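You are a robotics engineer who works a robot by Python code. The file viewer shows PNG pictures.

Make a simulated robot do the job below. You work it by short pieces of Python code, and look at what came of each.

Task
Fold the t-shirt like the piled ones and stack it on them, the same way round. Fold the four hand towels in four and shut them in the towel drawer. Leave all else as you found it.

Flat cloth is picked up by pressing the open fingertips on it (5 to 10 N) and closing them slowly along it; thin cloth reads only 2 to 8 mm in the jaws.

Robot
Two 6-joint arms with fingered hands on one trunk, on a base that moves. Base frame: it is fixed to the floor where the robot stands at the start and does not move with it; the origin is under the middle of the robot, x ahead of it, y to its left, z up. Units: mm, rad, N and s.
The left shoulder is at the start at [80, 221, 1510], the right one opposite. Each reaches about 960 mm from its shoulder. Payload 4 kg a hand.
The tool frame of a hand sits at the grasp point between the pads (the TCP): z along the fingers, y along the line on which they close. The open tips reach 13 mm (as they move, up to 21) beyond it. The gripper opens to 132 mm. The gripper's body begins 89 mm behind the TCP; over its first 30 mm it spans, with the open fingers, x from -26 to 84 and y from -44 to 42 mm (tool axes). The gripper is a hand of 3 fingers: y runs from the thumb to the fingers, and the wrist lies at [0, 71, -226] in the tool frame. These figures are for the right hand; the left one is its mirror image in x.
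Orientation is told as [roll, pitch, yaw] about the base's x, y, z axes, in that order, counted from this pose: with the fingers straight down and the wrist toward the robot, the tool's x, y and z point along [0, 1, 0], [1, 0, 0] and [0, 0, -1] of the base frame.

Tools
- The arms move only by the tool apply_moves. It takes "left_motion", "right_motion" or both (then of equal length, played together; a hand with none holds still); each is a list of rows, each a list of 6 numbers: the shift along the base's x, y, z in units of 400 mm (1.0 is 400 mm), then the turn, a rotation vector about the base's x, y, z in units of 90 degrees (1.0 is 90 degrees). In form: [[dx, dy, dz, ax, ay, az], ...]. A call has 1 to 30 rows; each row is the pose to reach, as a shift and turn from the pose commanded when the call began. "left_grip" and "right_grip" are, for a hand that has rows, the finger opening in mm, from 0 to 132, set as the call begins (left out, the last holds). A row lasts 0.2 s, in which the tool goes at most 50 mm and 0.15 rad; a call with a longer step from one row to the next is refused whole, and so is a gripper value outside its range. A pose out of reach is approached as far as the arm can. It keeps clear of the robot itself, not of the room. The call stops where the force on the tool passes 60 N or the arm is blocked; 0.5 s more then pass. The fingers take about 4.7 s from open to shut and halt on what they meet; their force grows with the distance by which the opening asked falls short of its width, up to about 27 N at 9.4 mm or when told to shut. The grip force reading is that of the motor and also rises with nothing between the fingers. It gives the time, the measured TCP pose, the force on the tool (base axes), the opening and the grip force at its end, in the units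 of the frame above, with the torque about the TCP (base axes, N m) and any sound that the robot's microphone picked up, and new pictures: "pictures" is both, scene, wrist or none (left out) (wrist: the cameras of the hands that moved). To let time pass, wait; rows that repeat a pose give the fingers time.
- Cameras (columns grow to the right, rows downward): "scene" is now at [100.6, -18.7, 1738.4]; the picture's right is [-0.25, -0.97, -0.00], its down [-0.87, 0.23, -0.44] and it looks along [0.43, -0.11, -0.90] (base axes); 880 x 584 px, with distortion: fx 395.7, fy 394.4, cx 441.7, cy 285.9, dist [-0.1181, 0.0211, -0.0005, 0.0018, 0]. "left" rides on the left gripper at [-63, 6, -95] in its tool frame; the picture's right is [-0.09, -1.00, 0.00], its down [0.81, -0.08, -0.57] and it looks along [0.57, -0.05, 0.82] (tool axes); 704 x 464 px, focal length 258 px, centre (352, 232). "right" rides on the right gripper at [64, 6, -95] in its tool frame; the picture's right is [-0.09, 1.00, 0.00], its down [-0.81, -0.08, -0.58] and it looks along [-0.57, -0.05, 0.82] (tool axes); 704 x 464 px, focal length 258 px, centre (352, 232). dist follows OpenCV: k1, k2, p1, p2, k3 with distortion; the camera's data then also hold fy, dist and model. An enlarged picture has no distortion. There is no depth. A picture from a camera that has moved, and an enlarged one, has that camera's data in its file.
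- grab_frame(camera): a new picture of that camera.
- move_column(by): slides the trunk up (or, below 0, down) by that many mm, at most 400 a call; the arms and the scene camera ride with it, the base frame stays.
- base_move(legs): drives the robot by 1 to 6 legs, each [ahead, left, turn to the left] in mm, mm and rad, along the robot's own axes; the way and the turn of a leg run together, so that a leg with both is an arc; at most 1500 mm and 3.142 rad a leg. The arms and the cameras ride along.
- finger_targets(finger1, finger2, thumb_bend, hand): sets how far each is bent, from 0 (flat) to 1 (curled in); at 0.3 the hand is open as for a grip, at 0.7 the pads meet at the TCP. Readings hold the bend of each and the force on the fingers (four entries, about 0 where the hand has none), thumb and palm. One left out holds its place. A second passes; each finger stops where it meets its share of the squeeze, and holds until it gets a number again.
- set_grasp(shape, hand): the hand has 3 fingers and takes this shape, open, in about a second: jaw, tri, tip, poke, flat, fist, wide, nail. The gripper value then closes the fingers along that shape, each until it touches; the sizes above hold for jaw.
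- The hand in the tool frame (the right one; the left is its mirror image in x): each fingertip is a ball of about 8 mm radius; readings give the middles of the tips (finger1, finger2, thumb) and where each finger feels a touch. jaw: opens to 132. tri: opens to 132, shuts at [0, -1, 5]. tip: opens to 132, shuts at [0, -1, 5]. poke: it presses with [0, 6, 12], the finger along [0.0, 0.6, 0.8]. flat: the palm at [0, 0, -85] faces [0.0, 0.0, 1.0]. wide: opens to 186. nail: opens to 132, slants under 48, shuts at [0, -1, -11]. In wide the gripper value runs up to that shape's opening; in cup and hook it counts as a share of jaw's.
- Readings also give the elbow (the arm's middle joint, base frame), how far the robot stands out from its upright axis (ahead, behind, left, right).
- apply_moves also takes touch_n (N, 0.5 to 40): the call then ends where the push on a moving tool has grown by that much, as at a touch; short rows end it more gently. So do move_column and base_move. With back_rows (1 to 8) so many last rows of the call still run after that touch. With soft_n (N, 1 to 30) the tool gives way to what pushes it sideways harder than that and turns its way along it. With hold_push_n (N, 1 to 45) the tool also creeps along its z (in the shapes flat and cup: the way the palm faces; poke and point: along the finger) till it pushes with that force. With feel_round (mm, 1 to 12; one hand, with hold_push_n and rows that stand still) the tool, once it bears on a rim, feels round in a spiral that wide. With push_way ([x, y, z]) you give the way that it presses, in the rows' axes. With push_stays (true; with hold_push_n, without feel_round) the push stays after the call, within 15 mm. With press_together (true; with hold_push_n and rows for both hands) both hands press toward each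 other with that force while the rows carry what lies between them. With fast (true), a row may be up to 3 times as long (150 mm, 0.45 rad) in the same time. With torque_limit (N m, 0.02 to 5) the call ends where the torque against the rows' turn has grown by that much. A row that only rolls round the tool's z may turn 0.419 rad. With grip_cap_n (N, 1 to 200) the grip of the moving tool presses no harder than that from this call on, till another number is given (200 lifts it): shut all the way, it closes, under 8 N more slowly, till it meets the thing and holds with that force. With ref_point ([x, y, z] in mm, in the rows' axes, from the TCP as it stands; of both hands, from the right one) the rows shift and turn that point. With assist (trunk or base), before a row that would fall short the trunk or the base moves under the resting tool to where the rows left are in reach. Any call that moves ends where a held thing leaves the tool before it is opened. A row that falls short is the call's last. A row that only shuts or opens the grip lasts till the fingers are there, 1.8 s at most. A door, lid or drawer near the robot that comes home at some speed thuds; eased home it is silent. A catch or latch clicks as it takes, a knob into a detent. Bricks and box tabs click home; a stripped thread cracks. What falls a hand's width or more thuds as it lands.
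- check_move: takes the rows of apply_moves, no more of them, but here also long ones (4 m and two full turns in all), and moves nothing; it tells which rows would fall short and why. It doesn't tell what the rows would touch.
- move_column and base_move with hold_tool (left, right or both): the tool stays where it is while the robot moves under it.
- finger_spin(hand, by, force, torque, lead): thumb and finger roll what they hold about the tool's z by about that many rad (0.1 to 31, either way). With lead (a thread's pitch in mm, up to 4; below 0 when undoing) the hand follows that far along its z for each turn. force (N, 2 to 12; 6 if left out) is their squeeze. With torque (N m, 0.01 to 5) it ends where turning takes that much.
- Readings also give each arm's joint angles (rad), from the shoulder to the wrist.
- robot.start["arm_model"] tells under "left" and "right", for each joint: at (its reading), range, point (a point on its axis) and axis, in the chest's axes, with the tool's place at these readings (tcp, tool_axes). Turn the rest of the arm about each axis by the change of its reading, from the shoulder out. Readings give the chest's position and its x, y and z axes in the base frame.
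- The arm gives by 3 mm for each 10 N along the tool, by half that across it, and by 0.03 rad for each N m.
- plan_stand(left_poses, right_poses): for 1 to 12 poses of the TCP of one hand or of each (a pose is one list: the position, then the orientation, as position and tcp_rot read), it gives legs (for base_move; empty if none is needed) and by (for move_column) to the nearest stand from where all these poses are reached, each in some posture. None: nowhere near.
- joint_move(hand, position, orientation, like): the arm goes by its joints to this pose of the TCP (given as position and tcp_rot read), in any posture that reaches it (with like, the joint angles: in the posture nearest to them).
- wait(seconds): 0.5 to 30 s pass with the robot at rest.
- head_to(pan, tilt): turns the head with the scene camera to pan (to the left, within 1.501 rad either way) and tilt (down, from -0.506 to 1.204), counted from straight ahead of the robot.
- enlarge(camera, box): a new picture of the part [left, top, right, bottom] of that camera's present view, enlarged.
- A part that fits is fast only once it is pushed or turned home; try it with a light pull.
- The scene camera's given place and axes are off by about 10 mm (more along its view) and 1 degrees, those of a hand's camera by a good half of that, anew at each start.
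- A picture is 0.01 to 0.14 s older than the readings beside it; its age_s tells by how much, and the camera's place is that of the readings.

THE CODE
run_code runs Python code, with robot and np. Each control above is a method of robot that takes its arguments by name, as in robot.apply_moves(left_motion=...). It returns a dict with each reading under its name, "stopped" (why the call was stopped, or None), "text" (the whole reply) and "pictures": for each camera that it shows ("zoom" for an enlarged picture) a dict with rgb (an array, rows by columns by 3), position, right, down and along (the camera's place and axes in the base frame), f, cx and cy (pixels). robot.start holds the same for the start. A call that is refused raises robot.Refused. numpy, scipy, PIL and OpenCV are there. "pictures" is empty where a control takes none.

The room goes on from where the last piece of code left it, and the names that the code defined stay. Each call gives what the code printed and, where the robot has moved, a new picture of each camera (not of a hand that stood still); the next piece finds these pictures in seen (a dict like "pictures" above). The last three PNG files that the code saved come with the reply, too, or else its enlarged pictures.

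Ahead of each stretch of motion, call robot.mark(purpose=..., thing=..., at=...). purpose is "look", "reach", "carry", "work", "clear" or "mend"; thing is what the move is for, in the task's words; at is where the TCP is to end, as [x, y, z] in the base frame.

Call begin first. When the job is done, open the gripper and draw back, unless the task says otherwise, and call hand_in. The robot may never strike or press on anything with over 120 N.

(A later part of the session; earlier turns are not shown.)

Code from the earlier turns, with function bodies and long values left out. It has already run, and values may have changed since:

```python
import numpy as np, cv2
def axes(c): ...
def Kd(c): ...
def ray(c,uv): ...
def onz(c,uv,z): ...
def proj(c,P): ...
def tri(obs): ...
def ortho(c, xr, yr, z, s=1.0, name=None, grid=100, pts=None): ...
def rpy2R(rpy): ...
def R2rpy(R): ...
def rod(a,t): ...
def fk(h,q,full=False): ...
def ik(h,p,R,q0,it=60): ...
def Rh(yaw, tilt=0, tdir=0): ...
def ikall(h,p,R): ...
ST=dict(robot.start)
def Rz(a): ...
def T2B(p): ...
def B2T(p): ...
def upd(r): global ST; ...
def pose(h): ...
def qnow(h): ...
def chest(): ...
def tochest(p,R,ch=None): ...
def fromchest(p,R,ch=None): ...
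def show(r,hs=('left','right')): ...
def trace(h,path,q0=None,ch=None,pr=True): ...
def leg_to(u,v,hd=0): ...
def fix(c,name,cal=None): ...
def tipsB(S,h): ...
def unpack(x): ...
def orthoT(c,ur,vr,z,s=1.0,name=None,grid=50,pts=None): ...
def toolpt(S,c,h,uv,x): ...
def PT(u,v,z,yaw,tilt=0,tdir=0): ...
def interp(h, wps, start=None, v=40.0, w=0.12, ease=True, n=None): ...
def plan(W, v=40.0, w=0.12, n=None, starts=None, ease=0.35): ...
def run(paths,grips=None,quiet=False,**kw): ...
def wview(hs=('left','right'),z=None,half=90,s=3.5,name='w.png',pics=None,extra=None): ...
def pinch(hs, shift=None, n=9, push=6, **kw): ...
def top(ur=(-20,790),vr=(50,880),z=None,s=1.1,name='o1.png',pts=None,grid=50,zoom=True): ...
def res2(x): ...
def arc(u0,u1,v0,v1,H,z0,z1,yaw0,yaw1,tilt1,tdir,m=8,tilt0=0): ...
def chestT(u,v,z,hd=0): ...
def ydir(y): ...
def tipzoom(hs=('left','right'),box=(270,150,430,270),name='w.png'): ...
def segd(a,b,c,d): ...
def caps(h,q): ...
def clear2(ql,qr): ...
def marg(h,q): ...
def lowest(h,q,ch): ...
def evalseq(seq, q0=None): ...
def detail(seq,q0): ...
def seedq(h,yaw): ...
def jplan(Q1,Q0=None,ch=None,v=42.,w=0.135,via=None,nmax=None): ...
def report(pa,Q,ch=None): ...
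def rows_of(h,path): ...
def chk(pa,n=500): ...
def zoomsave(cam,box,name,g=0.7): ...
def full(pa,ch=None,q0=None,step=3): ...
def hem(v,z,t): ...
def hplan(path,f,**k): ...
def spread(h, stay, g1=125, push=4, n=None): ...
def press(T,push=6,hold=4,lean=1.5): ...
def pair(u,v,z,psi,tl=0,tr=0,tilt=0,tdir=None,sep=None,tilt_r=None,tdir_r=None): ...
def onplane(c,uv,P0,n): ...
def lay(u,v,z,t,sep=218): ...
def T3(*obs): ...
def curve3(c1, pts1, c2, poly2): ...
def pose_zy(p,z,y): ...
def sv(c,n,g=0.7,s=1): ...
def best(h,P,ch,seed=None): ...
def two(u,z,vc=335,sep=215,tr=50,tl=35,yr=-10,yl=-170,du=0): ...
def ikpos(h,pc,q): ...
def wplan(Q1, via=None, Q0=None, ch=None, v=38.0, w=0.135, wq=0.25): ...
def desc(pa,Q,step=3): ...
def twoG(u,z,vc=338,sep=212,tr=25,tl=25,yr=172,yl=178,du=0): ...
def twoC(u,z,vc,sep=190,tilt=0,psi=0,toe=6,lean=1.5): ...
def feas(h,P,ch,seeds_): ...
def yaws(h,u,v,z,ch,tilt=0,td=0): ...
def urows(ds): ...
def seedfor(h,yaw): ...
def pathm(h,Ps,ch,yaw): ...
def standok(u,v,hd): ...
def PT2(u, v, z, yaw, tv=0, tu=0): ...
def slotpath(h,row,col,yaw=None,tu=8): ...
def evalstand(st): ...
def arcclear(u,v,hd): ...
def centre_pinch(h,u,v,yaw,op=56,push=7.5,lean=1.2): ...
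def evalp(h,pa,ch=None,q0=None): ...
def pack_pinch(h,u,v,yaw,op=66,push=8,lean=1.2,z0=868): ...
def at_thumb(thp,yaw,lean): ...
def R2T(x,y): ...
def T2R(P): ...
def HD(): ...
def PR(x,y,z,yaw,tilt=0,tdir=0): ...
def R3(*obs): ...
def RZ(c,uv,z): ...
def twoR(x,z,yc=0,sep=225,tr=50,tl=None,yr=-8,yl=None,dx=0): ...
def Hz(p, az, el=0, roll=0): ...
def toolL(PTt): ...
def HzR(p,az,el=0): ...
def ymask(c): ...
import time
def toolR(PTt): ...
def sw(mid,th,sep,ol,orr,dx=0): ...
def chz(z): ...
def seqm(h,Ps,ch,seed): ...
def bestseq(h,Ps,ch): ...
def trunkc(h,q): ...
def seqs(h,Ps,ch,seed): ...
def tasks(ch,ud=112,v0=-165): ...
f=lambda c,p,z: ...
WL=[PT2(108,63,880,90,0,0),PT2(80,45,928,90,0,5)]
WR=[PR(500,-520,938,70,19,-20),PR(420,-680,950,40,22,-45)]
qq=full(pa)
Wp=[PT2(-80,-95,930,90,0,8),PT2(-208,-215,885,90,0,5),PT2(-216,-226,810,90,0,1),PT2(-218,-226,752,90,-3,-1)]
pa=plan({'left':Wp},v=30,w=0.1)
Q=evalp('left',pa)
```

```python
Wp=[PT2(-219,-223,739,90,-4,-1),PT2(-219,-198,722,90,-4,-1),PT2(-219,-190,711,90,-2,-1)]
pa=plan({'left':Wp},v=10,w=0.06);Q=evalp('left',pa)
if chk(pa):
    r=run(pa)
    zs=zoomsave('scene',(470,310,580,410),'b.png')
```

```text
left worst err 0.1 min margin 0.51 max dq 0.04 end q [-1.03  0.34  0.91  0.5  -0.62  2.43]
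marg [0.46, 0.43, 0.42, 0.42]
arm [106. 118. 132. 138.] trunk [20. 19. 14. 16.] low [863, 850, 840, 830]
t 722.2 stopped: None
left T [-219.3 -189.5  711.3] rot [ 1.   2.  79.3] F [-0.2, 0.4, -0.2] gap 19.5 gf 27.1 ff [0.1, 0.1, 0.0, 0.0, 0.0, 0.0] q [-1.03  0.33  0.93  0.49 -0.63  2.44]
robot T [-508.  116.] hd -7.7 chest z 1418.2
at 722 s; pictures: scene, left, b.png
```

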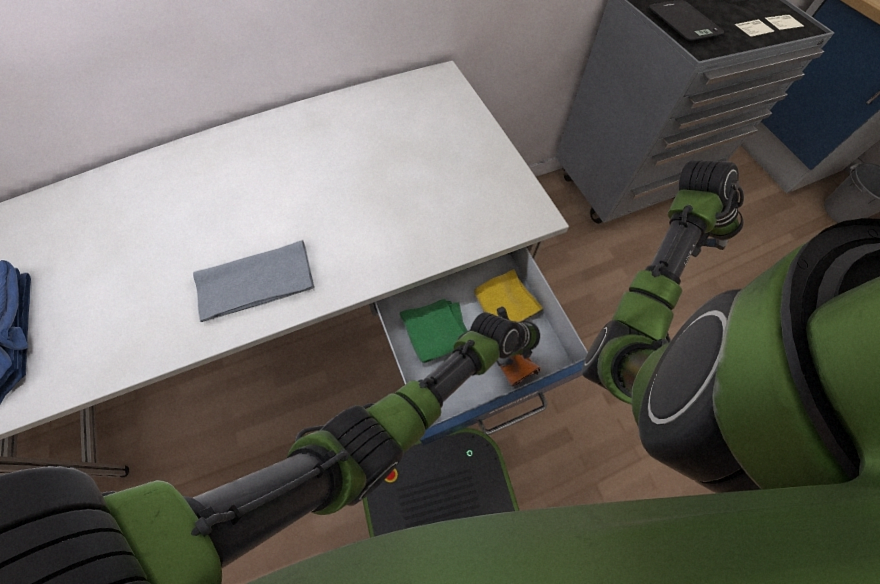

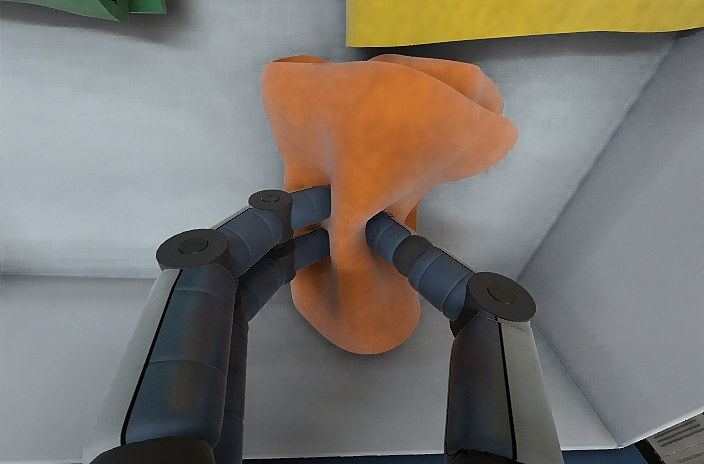

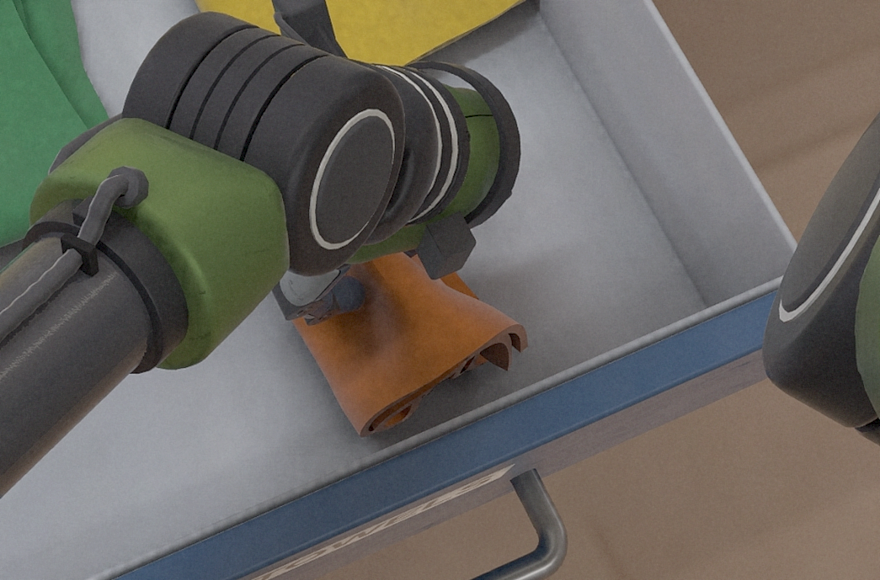

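```python
pa=plan({'left':[PT2(-219,-186,697,90,0,-1)]},n=7);pa['left']+=[pa['left'][-1]]*2
r=run(pa,{'left':70},quiet=True)
sv(robot.grab_frame(camera='left')['pictures']['left'],'a.png')
Wp=[PT2(-218,-186,750,90,0,0),PT2(-205,-165,850,90,0,4)]
robot.mark(purpose='clear',thing='orange hand towel',at=[float(x) for x in Wp[-1][0]])
pa=plan({'left':Wp},v=30);Q=evalp('left',pa)
r=run(pa)
zs=zoomsave('scene',(470,310,580,410),'b.png')
```

```text
left worst err 0.0 min margin 0.34 max dq 0.12 end q [-1.03  0.2   1.53  0.24 -1.07  2.66]
marg [0.46, 0.42, 0.36, 0.34]
arm [131. 107.  89.  83.] trunk [16.  7.  2.  1.] low [834, 882, 931, 970]
t 726.0 stopped: None
left T [-205.4 -164.7  850.1] rot [-3.8  0.2 79.2] F [0.0, 0.8, -0.9] gap 70.4 gf 0.0 ff [0.0, 0.0, 0.0, 0.0, 0.0, 0.1] q [-1.03  0.2   1.54  0.24 -1.07  2.66]
robot T [-508.  116.] hd -7.7 chest z 1418.2
at 726 s; pictures: scene, left, a.png, b.png
```

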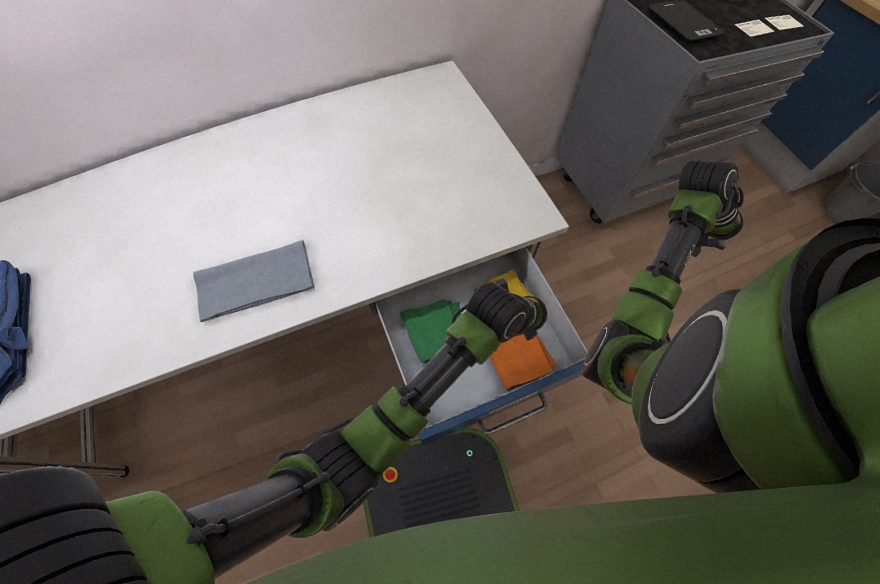

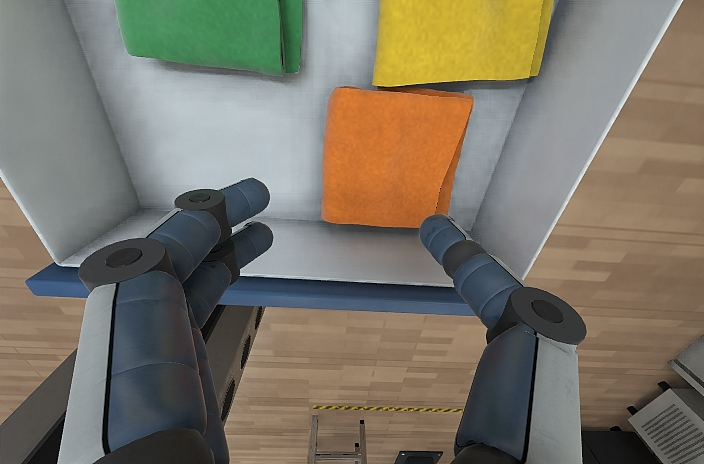

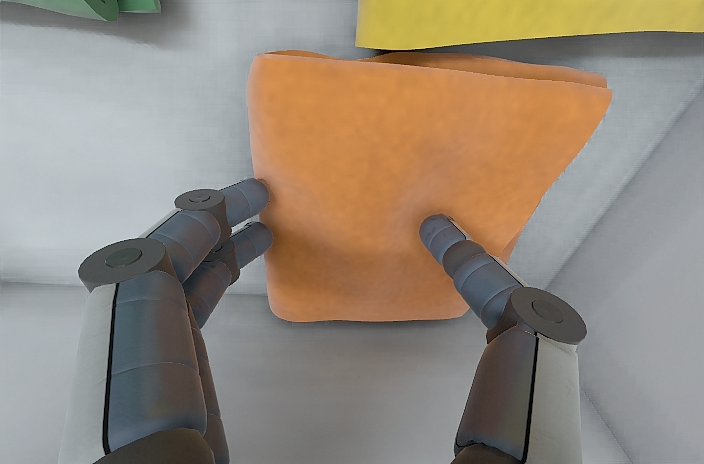

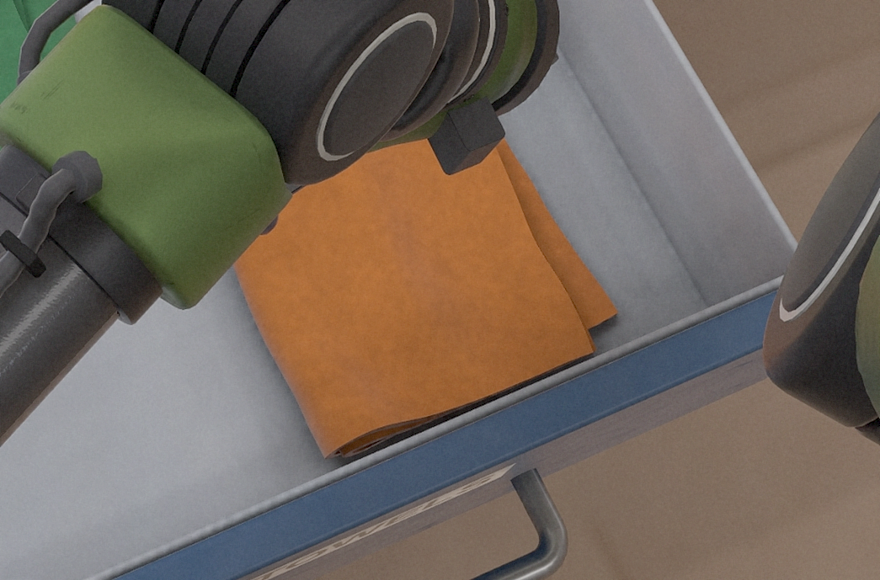

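```python
zs=zoomsave('scene',(180,225,330,335),'b.png')
orthoT(zs,(50,280),(160,510),828,2.4,'o1.png',50,None)
Wp=[PT2(-120,-40,915,90,0,7),PT2(40,190,930,89,0,7),PT2(155,333,900,88,0,4)]
pa=plan({'left':Wp},v=40,w=0.1);Q=evalp('left',pa)
if min(marg('left',q) for q in Q)>0.08 and chk(pa):
    robot.mark(purpose='reach',thing='grey hand towel',at=[float(x) for x in T2B([170,337,838])])
    r=run(pa,{'left':56})
```

```text
left worst err 0.0 min margin 0.22 max dq 0.1 end q [ 0.28  0.48  1.26  0.71 -1.77  1.5 ]
marg [0.37, 0.45, 0.55, 0.59, 0.49, 0.38, 0.29, 0.24, 0.22, 0.24]
arm [ 99. 137. 189. 256. 331. 338. 338. 338. 338. 338.] trunk [  4.   9.  15.  21.  31.  48.  77. 116. 156. 157.] low [982, 991, 992, 990, 990, 992, 999, 1011, 1020, 1020]
t 730.4 stopped: None
left T [156.2 333.1 900.2] rot [-4.  -0.4 77.4] F [-0.7, 0.1, -0.4] gap 56.1 gf 0.1 ff [0.0, 0.1, 0.0, 0.0, 0.0, 0.0] q [ 0.28  0.47  1.28  0.71 -1.77  1.51]
robot T [-508.  116.] hd -7.7 chest z 1418.2
at 730 s; pictures: scene, left, b.png, o1.png
```

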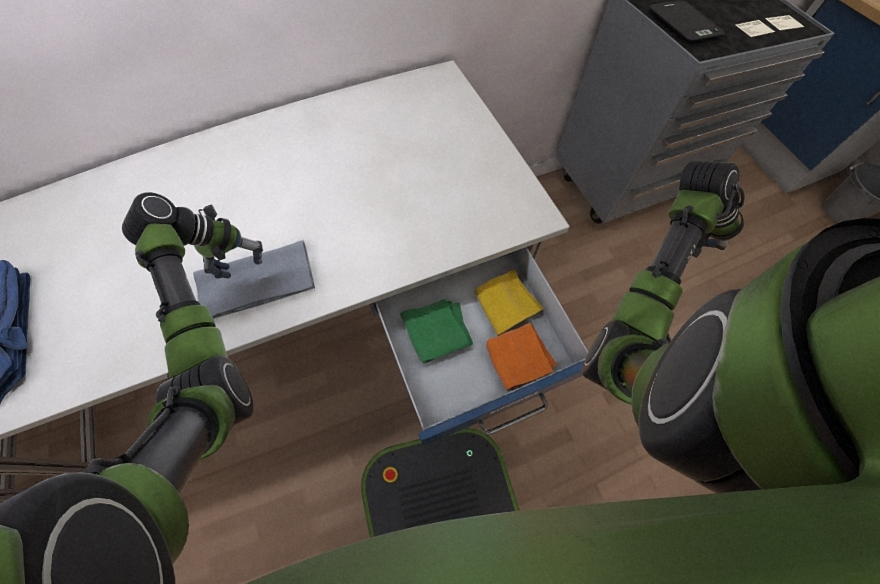

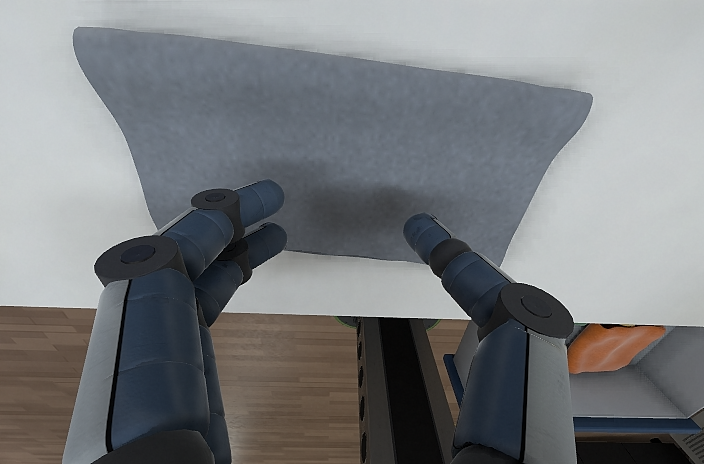

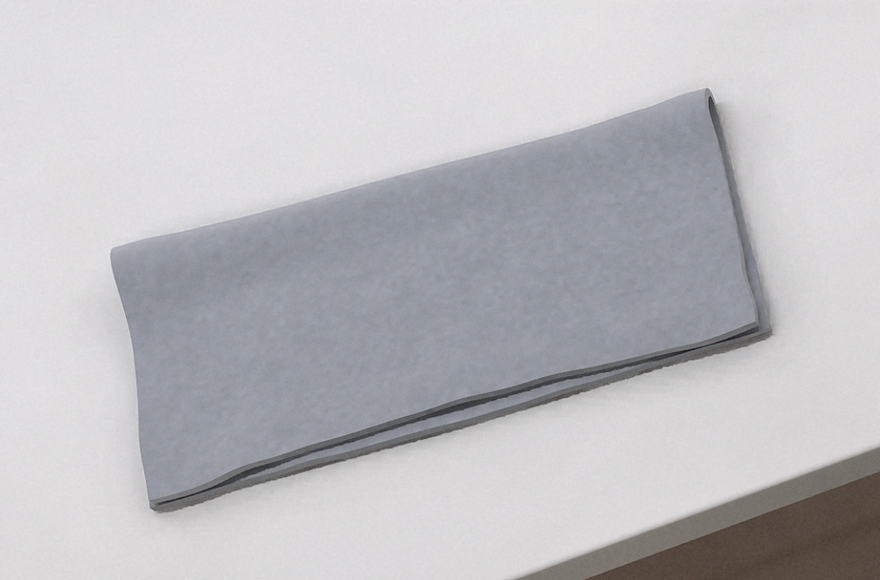

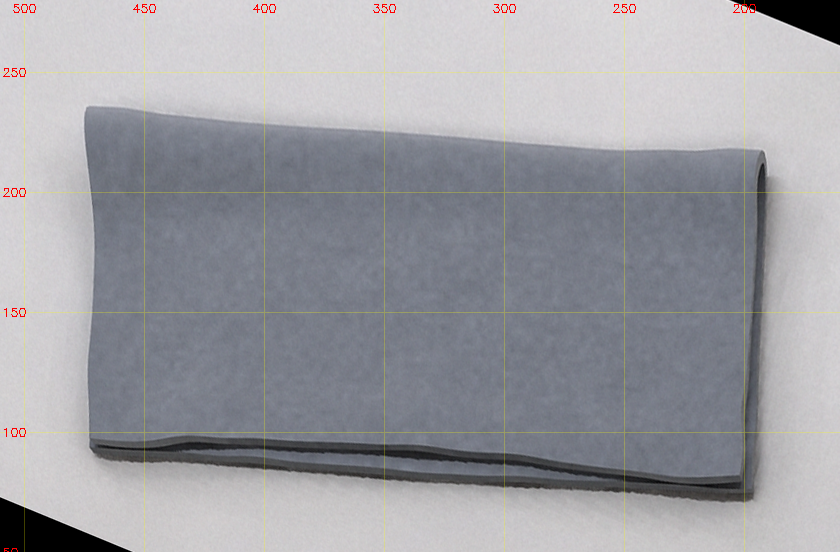

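```python
cl=fix(seen['left'],'left')
pts=np.array([B2T(onz(cl,np.array(p,float),z))[0] for p,z in [((75,30),830),((592,97),830),((340,57),830),((130,150),827),((535,193),827),((158,228),826),((501,263),826),((350,257),826)]]);print(pts.round())
vc=(pts[3,1]+pts[4,1])/2;uf=pts[2,0];print(vc,uf)
u_,v_=uf-61,vc-0.5
print(best('left',PT(u_,v_,835,87.5),chest(),qnow('left')))
if abs(u_-163)<8 and abs(v_-335)<6:
    r=centre_pinch('left',u_,v_,87.5)
    zs=zoomsave('scene',(180,225,330,335),'b.png')
```

```text
[[229. 480. 830.]
 [214. 192. 830.]
 [225. 342. 830.]
 [167. 477. 827.]
 [152. 198. 827.]
 [108. 479. 826.]
 [ 87. 199. 826.]
 [ 87. 329. 826.]]
337.2388739567983 225.4020352891938
(array([ 0.276,  0.578,  0.916,  0.685, -1.631,  1.378]), np.float64(0.002058675543023475), np.float64(0.3762996129241136))
left worst err 0.0 min margin 0.28 max dq 0.15 end q [ 0.27  0.56  1.    0.67 -1.67  1.43]
t 732.7 stopped: None
left T [164.9 336.6 839.7] rot [-0.2 -1.1 76.8] F [-1.9, 2.1, 8.4] gap 55.5 gf 0.0 ff [0.0, 0.0, 0.1, 0.0, 0.0, 0.1] q [ 0.27  0.56  0.96  0.67 -1.64  1.4 ]
robot T [-508.  116.] hd -7.7 chest z 1418.3
torque tool [0.165 0.002 0.009]
t 737.9 stopped: None
left T [165.9 336.7 839.8] rot [-0.3 -1.3 76.8] F [0.0, 1.5, 7.1] gap 6.2 gf 27.1 ff [0.1, 0.0, 0.1, 0.1, 0.1, 0.0] q [ 0.27  0.56  0.96  0.67 -1.64  1.4 ]
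robot T [-508.  116.] hd -7.7 chest z 1418.2
at 738 s; pictures: scene, left, b.png
```

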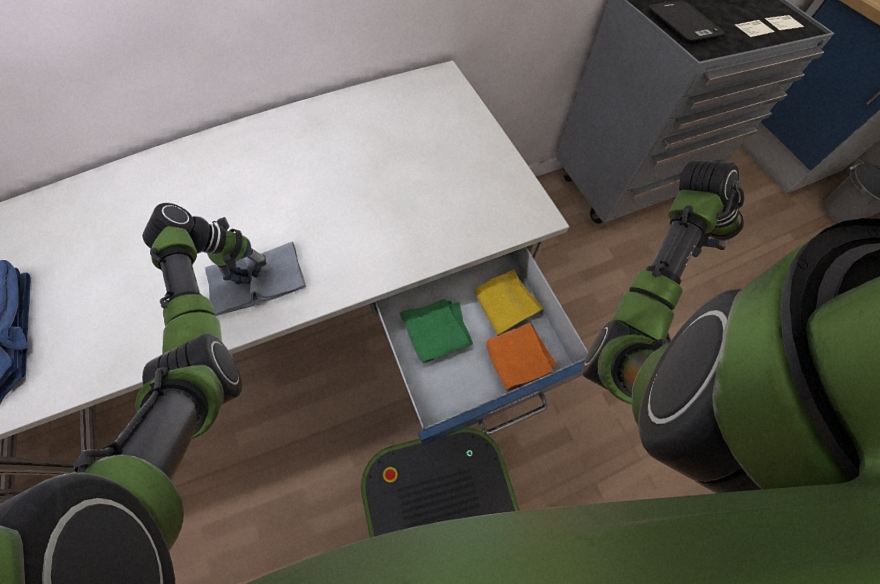

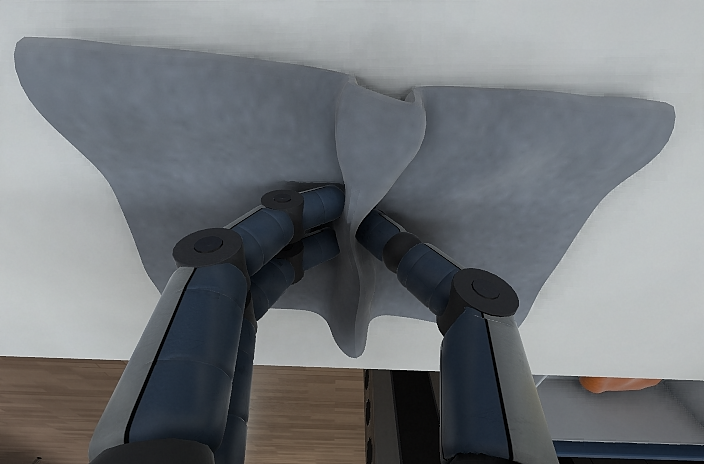

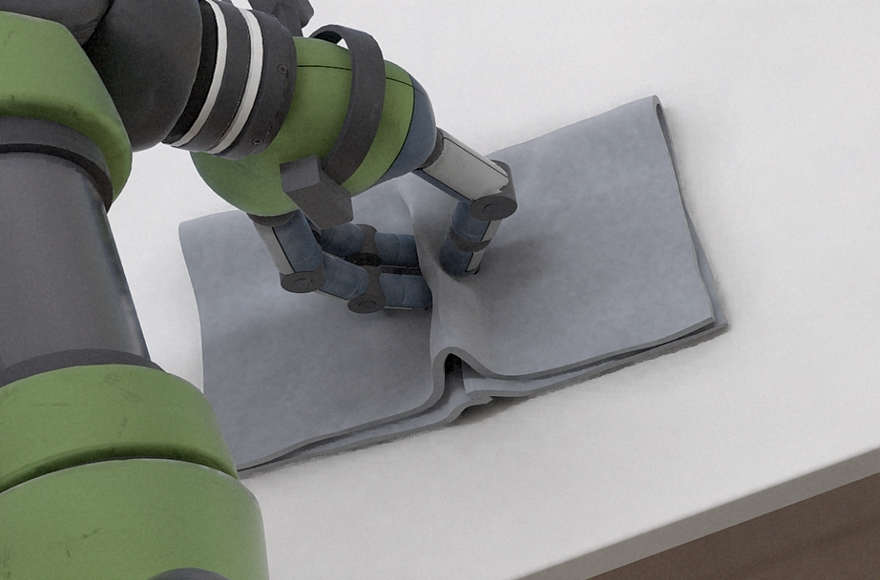

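```python
zs=zoomsave('scene',(235,265,280,310),'b.png',g=0.6)
zl=zoomsave('left',(290,50,470,170),'a.png')
print(ST['left_fingertips'],ST['left_bend'])
```

```text
[[-11.7, 8.6, 5.4], [11.6, 9.3, 5.6], [-0.5, -11.7, 4.4]] [0.7, 0.7, 0.67]
at 738 s; pictures: b.png, a.png
```

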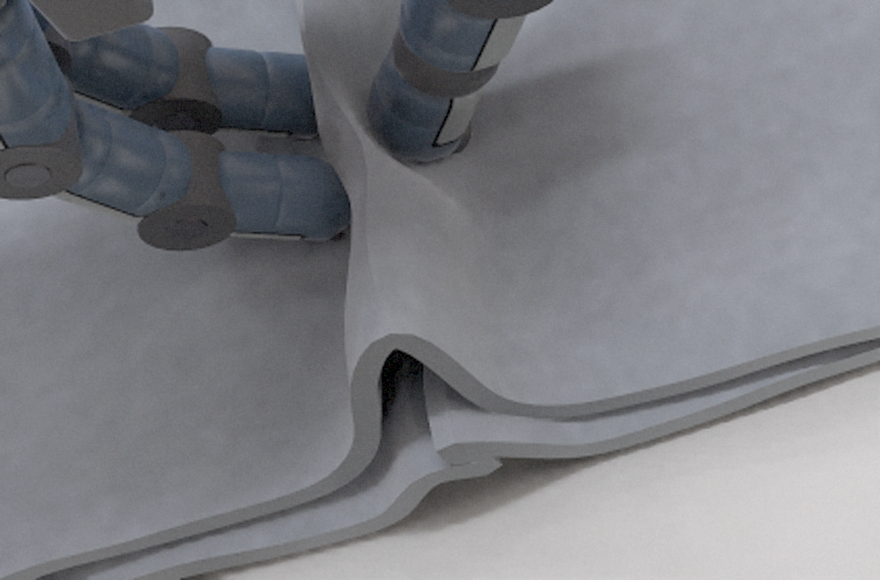

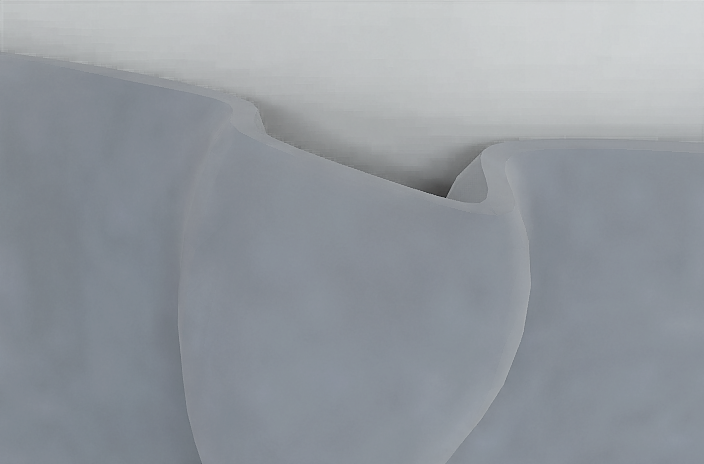

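```python
Wp=[PT2(165,337,882,87.5,0,1)]
pa=plan({'left':Wp},v=12,w=0.1)
robot.mark(purpose='work',thing='grey hand towel: second fold',at=[float(x) for x in T2B([115,-100,990])])
r=run(pa)
zs=zoomsave('scene',(205,235,305,325),'b.png',g=0.6)
```

```text
t 739.4 stopped: None
left T [163.3 337.1 877.8] rot [-0.7 -0.2 76.8] F [0.2, 0.4, -1.0] gap 6.4 gf 27.3 ff [0.0, 0.1, 0.0, 0.1, 0.1, 0.0] q [ 0.28  0.54  1.11  0.7  -1.74  1.47]
robot T [-508.  116.] hd -7.7 chest z 1418.2
at 739 s; pictures: scene, left, b.png
```

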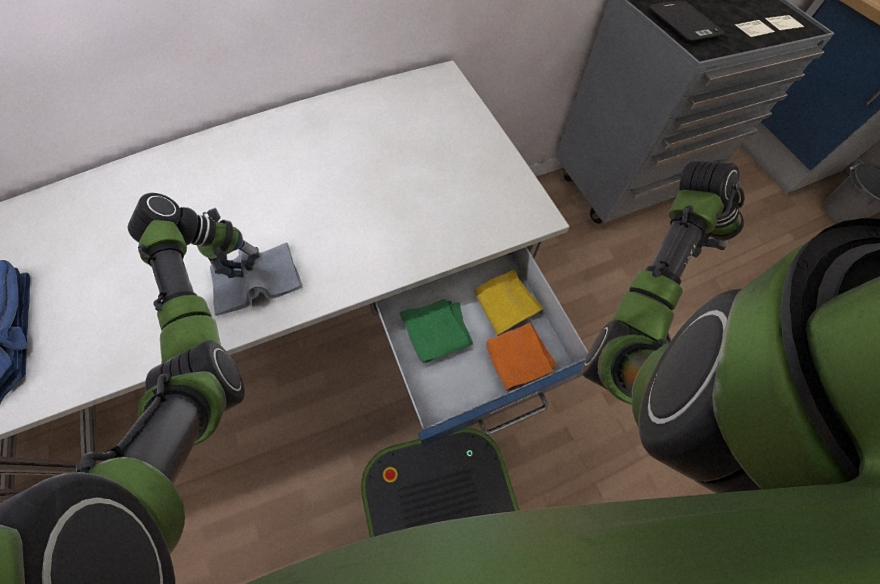

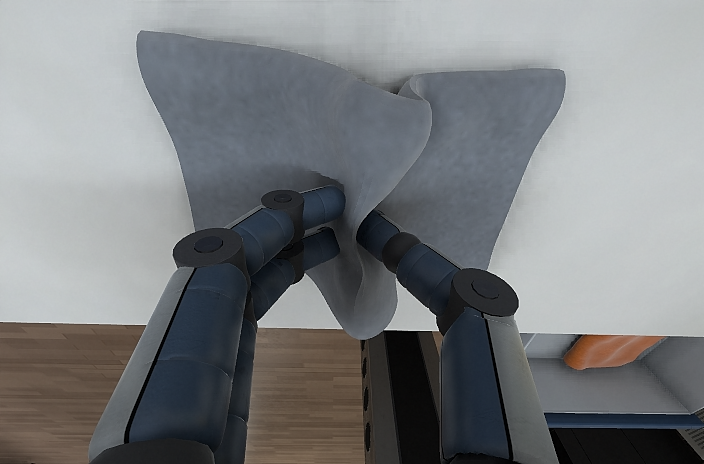

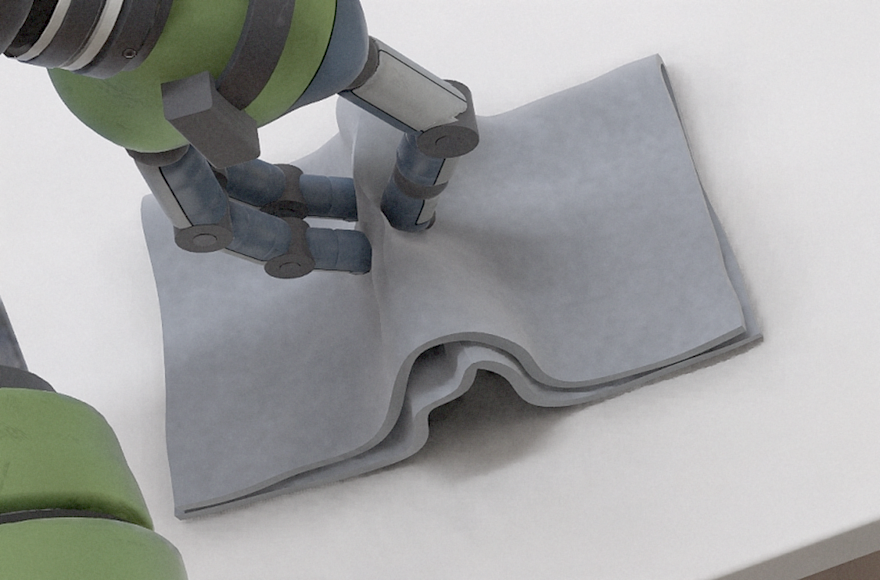

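```python
Wp=[PT2(160,332,935,88,-1,5)]
pa=plan({'left':Wp},v=16,w=0.1);Q=evalp('left',pa)
r=run(pa)
zs=zoomsave('scene',(200,225,305,325),'b.png',g=0.6)
```

```text
left worst err 0.2 min margin 0.18 max dq 0.06 end q [ 0.28  0.49  1.35  0.74 -1.82  1.55]
marg [0.25, 0.21, 0.18]
arm [338. 338. 338.] trunk [157. 157. 157.] low [1007, 1033, 1043]
t 740.9 stopped: None
left T [159.9 332.2 934.6] rot [-5.   1.1 77.4] F [-0.2, 0.3, -1.2] gap 6.4 gf 26.8 ff [0.0, 0.0, 0.1, 0.0, 0.0, 0.0] q [ 0.29  0.48  1.36  0.75 -1.83  1.56]
robot T [-508.  116.] hd -7.7 chest z 1418.2
at 741 s; pictures: scene, left, b.png
```

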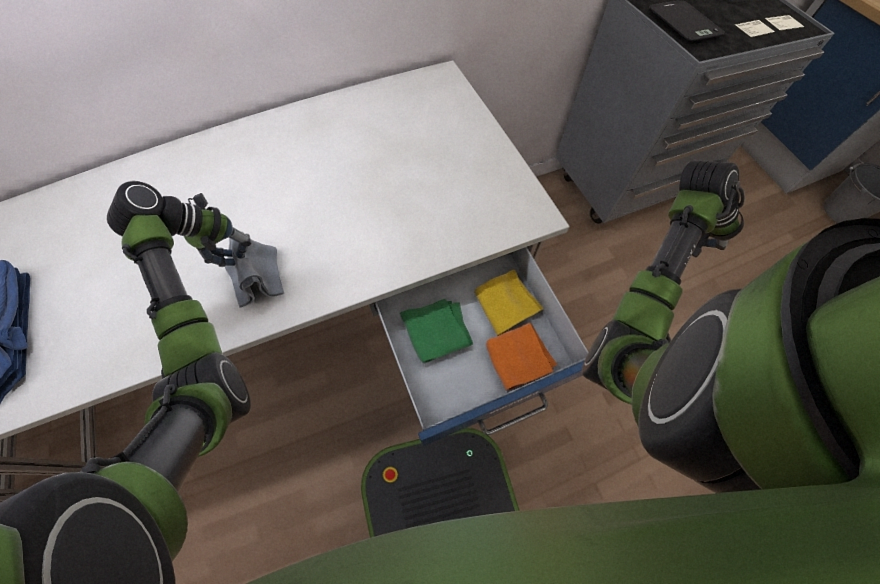

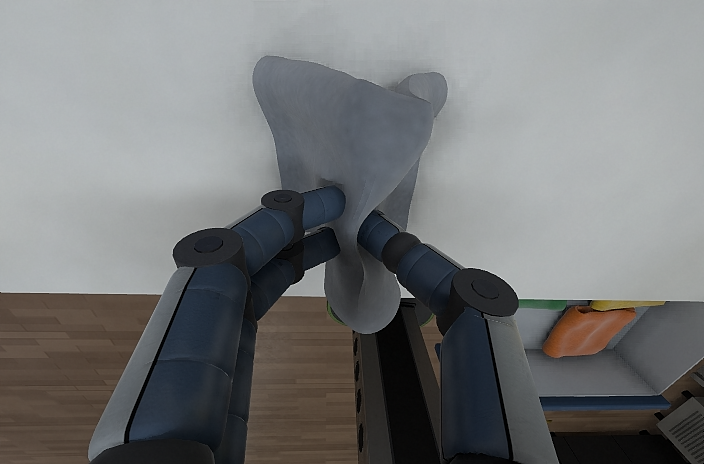

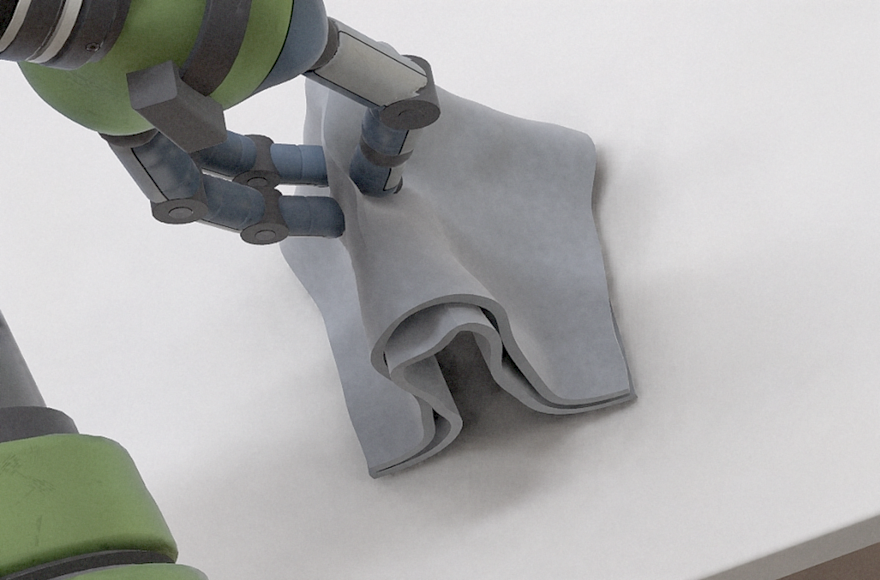

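```python
Wp=[PT2(152,305,980,88,-5,9),PT2(128,130,997,90,-11,7),PT2(115,-80,990,90,-18,4)]
pa=plan({'left':Wp},v=32,w=0.1);Q=evalp('left',pa)
if min(marg('left',q) for q in Q)>0.08 and chk(pa):
    r=run(pa)
    time.sleep(1)
    zs=zoomsave('scene',(365,150,495,280),'b.png',g=0.6)
```

```text
left worst err 0.0 min margin 0.15 max dq 0.07 end q [-0.36  0.56  1.3   0.85 -1.3   2.04]
marg [0.16, 0.16, 0.2, 0.27, 0.36, 0.45, 0.55, 0.63, 0.71]
arm [338. 338. 338. 338. 338. 337. 334. 331. 327.] trunk [157. 157. 157. 157. 150. 148. 148. 151. 156.] low [1046, 1041, 1037, 1035, 1035, 1039, 1046, 1055, 1060]
t 745.0 stopped: None
left T [115.3 -80.6 990.5] rot [-4.4 17.9 78.5] F [0.4, 0.5, -1.6] gap 6.4 gf 27.4 ff [0.0, 0.0, 0.0, 0.0, 0.0, 0.1] q [-0.36  0.55  1.33  0.85 -1.3   2.05]
robot T [-508.  116.] hd -7.7 chest z 1418.2
at 746 s; pictures: scene, left, b.png
```

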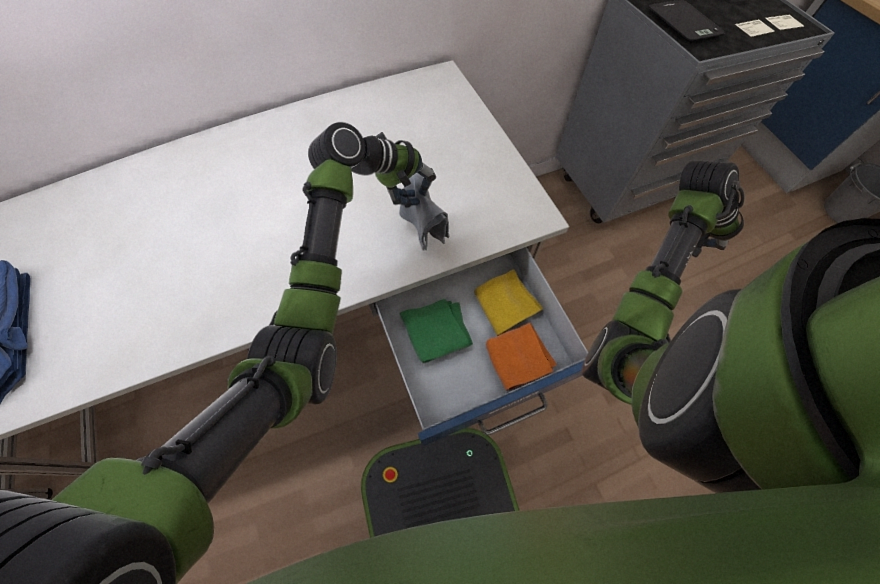

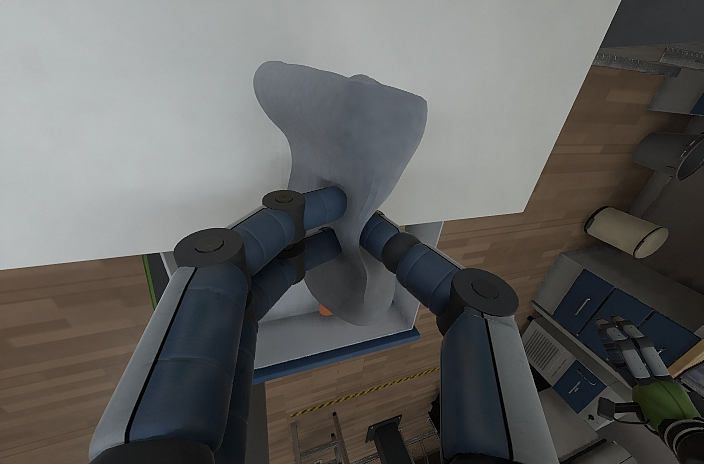

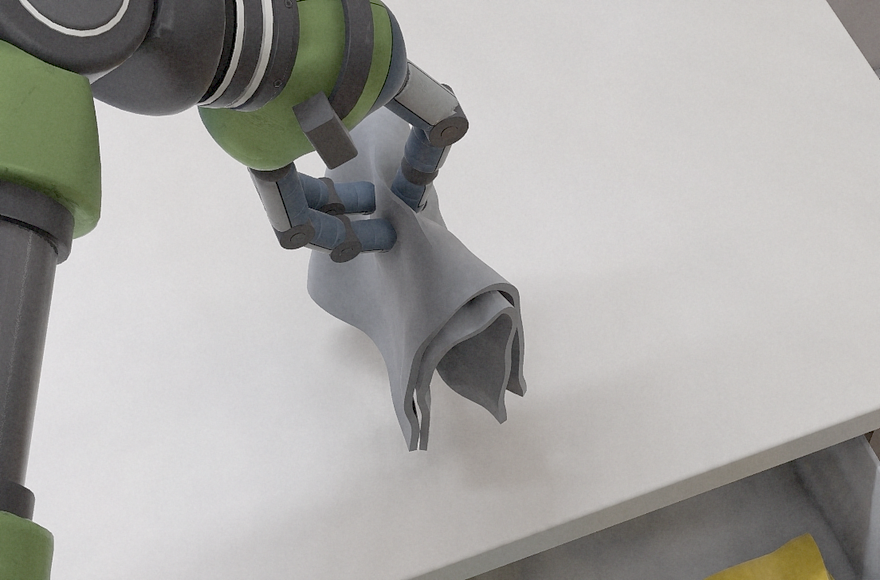

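```python
Wp=[PT2(115,-92,967,90,-28,4),PT2(115,-42,946,90,-32,3),PT2(115,45,933,90,-32,2),PT2(116,98,905,90,-33,2),PT2(117,148,875,90,-32,1),PT2(117,212,860,90,-29,0)]
pa=plan({'left':Wp},v=26,w=0.08);Q=evalp('left',pa)
if min(marg('left',q) for q in Q)>0.08 and chk(pa):
    robot.mark(purpose='work',thing='grey hand towel: second fold',at=[float(x) for x in Wp[-1][0]])
    r=run(pa)
    zs=zoomsave('scene',(260,210,410,330),'b.png')
    orthoT(zs,(0,250),(10,270),832,3.0,'o1.png',50,None)
```

```text
left worst err 0.0 min margin 0.36 max dq 0.08 end q [ 0.25  0.41  1.08  1.2  -1.65  1.45]
marg [0.75, 0.81, 0.79, 0.7, 0.61, 0.55, 0.49, 0.44, 0.38]
arm [328. 330. 334. 336. 338. 338. 338. 338. 338.] trunk [154. 149. 144. 140. 140. 142. 149. 157. 157.] low [1055, 1039, 1023, 1012, 1006, 993, 968, 952, 946]
t 751.8 stopped: None
left T [117.  212.1 859.8] rot [ 0.1 28.9 79.3] F [0.7, -0.8, -1.5] gap 6.4 gf 27.0 ff [0.0, 0.0, 0.1, 0.0, 0.0, 0.0] q [ 0.25  0.4   1.09  1.19 -1.65  1.46]
robot T [-508.  116.] hd -7.7 chest z 1418.2
at 752 s; pictures: scene, left, b.png, o1.png
```

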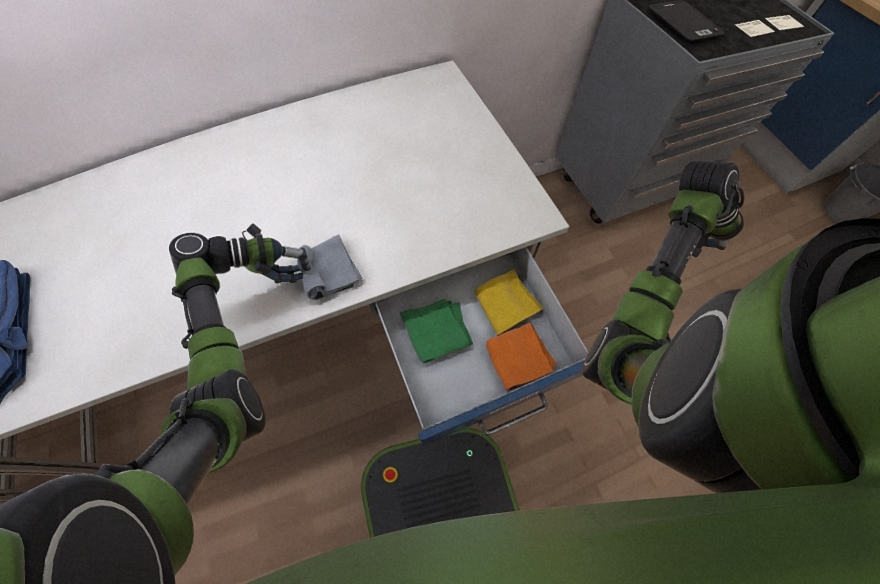

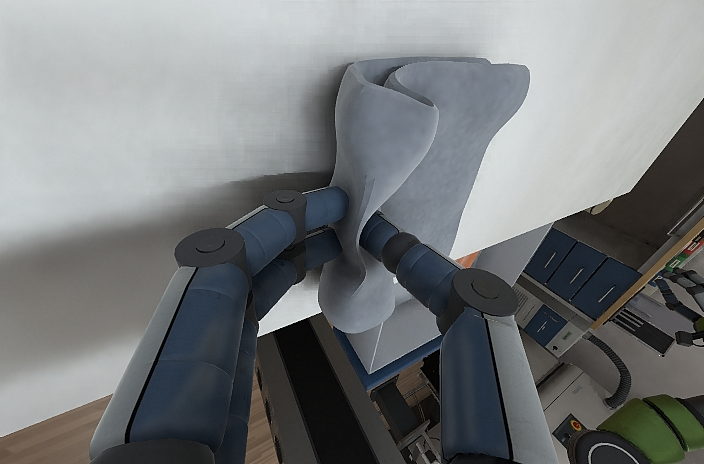

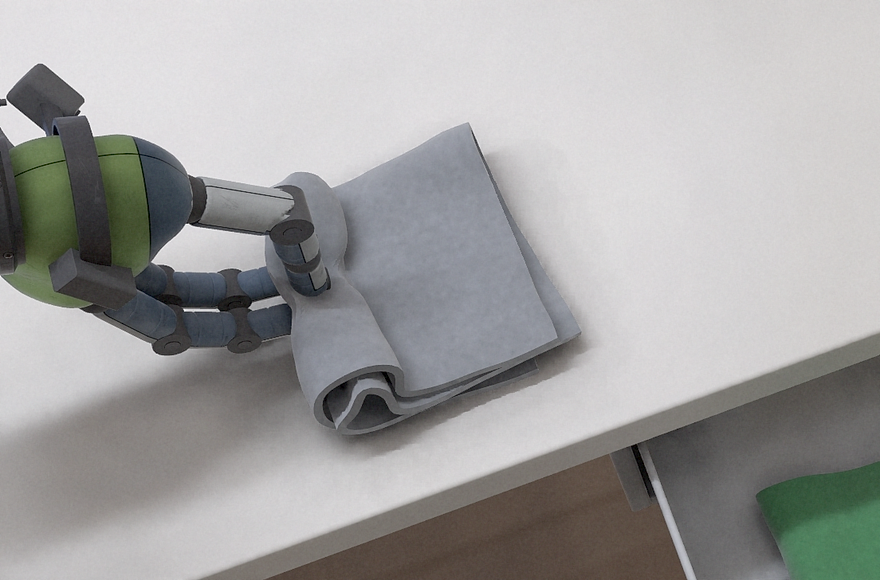

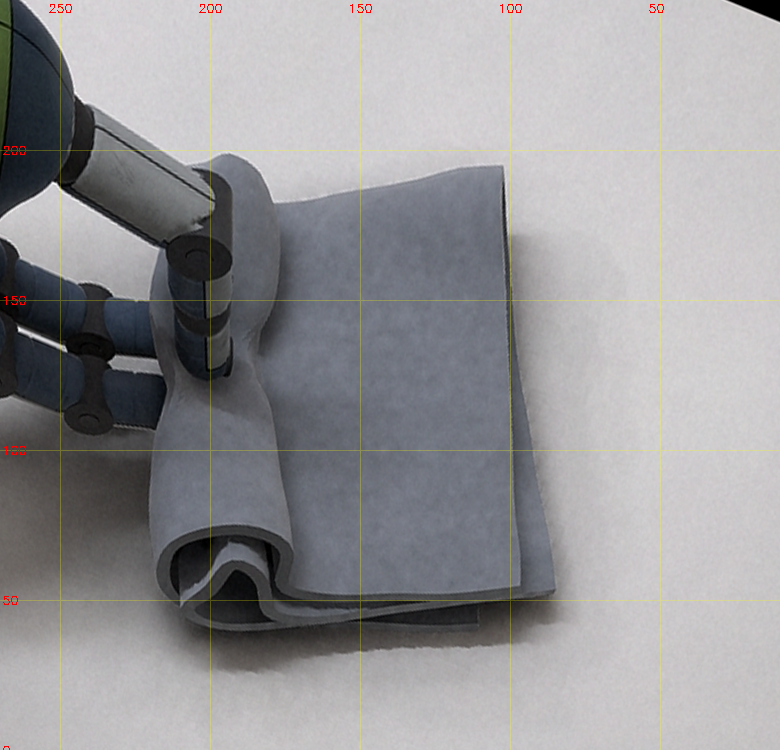

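```python
pa=plan({'left':[PT2(117,222,857,90,-29,0)]},n=4)
Wp=[PT2(117,258,864,90,-28,0),PT2(115,250,912,90,-18,2),PT2(110,172,922,90,-2,3)]
pb=plan({'left':Wp},v=28,starts={'left':pa['left'][-1]})
pa={'left':pa['left']+pb['left']};Q=evalp('left',pa)
if chk(pa):
    robot.mark(purpose='clear',thing='grey hand towel',at=[float(x) for x in Wp[-1][0]])
    r=run(pa,{'left':66})
    cl=fix(robot.grab_frame(camera='left')['pictures']['left'],'left')
    orthoT(cl,(0,250),(30,290),838,3.0,'o1.png',50,None)
    zs=zoomsave('scene',(270,220,390,320),'b.png')
```

```text
left worst err 0.1 min margin 0.27 max dq 0.19 end q [-0.01  0.36  1.51  0.72 -1.66  1.84]
marg [0.36, 0.35, 0.31, 0.27, 0.29, 0.35]
arm [338. 338. 338. 338. 338. 338.] trunk [157. 157. 157. 157. 147. 137.] low [945, 944, 946, 996, 1015, 1021]
t 754.7 stopped: None
left T [109.8 172.4 922. ] rot [-3.1  2.3 79.2] F [0.0, 0.1, -0.6] gap 66.5 gf 0.1 ff [0.1, 0.1, 0.1, 0.1, 0.0, 0.0] q [-0.01  0.35  1.52  0.73 -1.66  1.84]
robot T [-508.  116.] hd -7.7 chest z 1418.2
at 755 s; pictures: scene, left, o1.png, b.png
```

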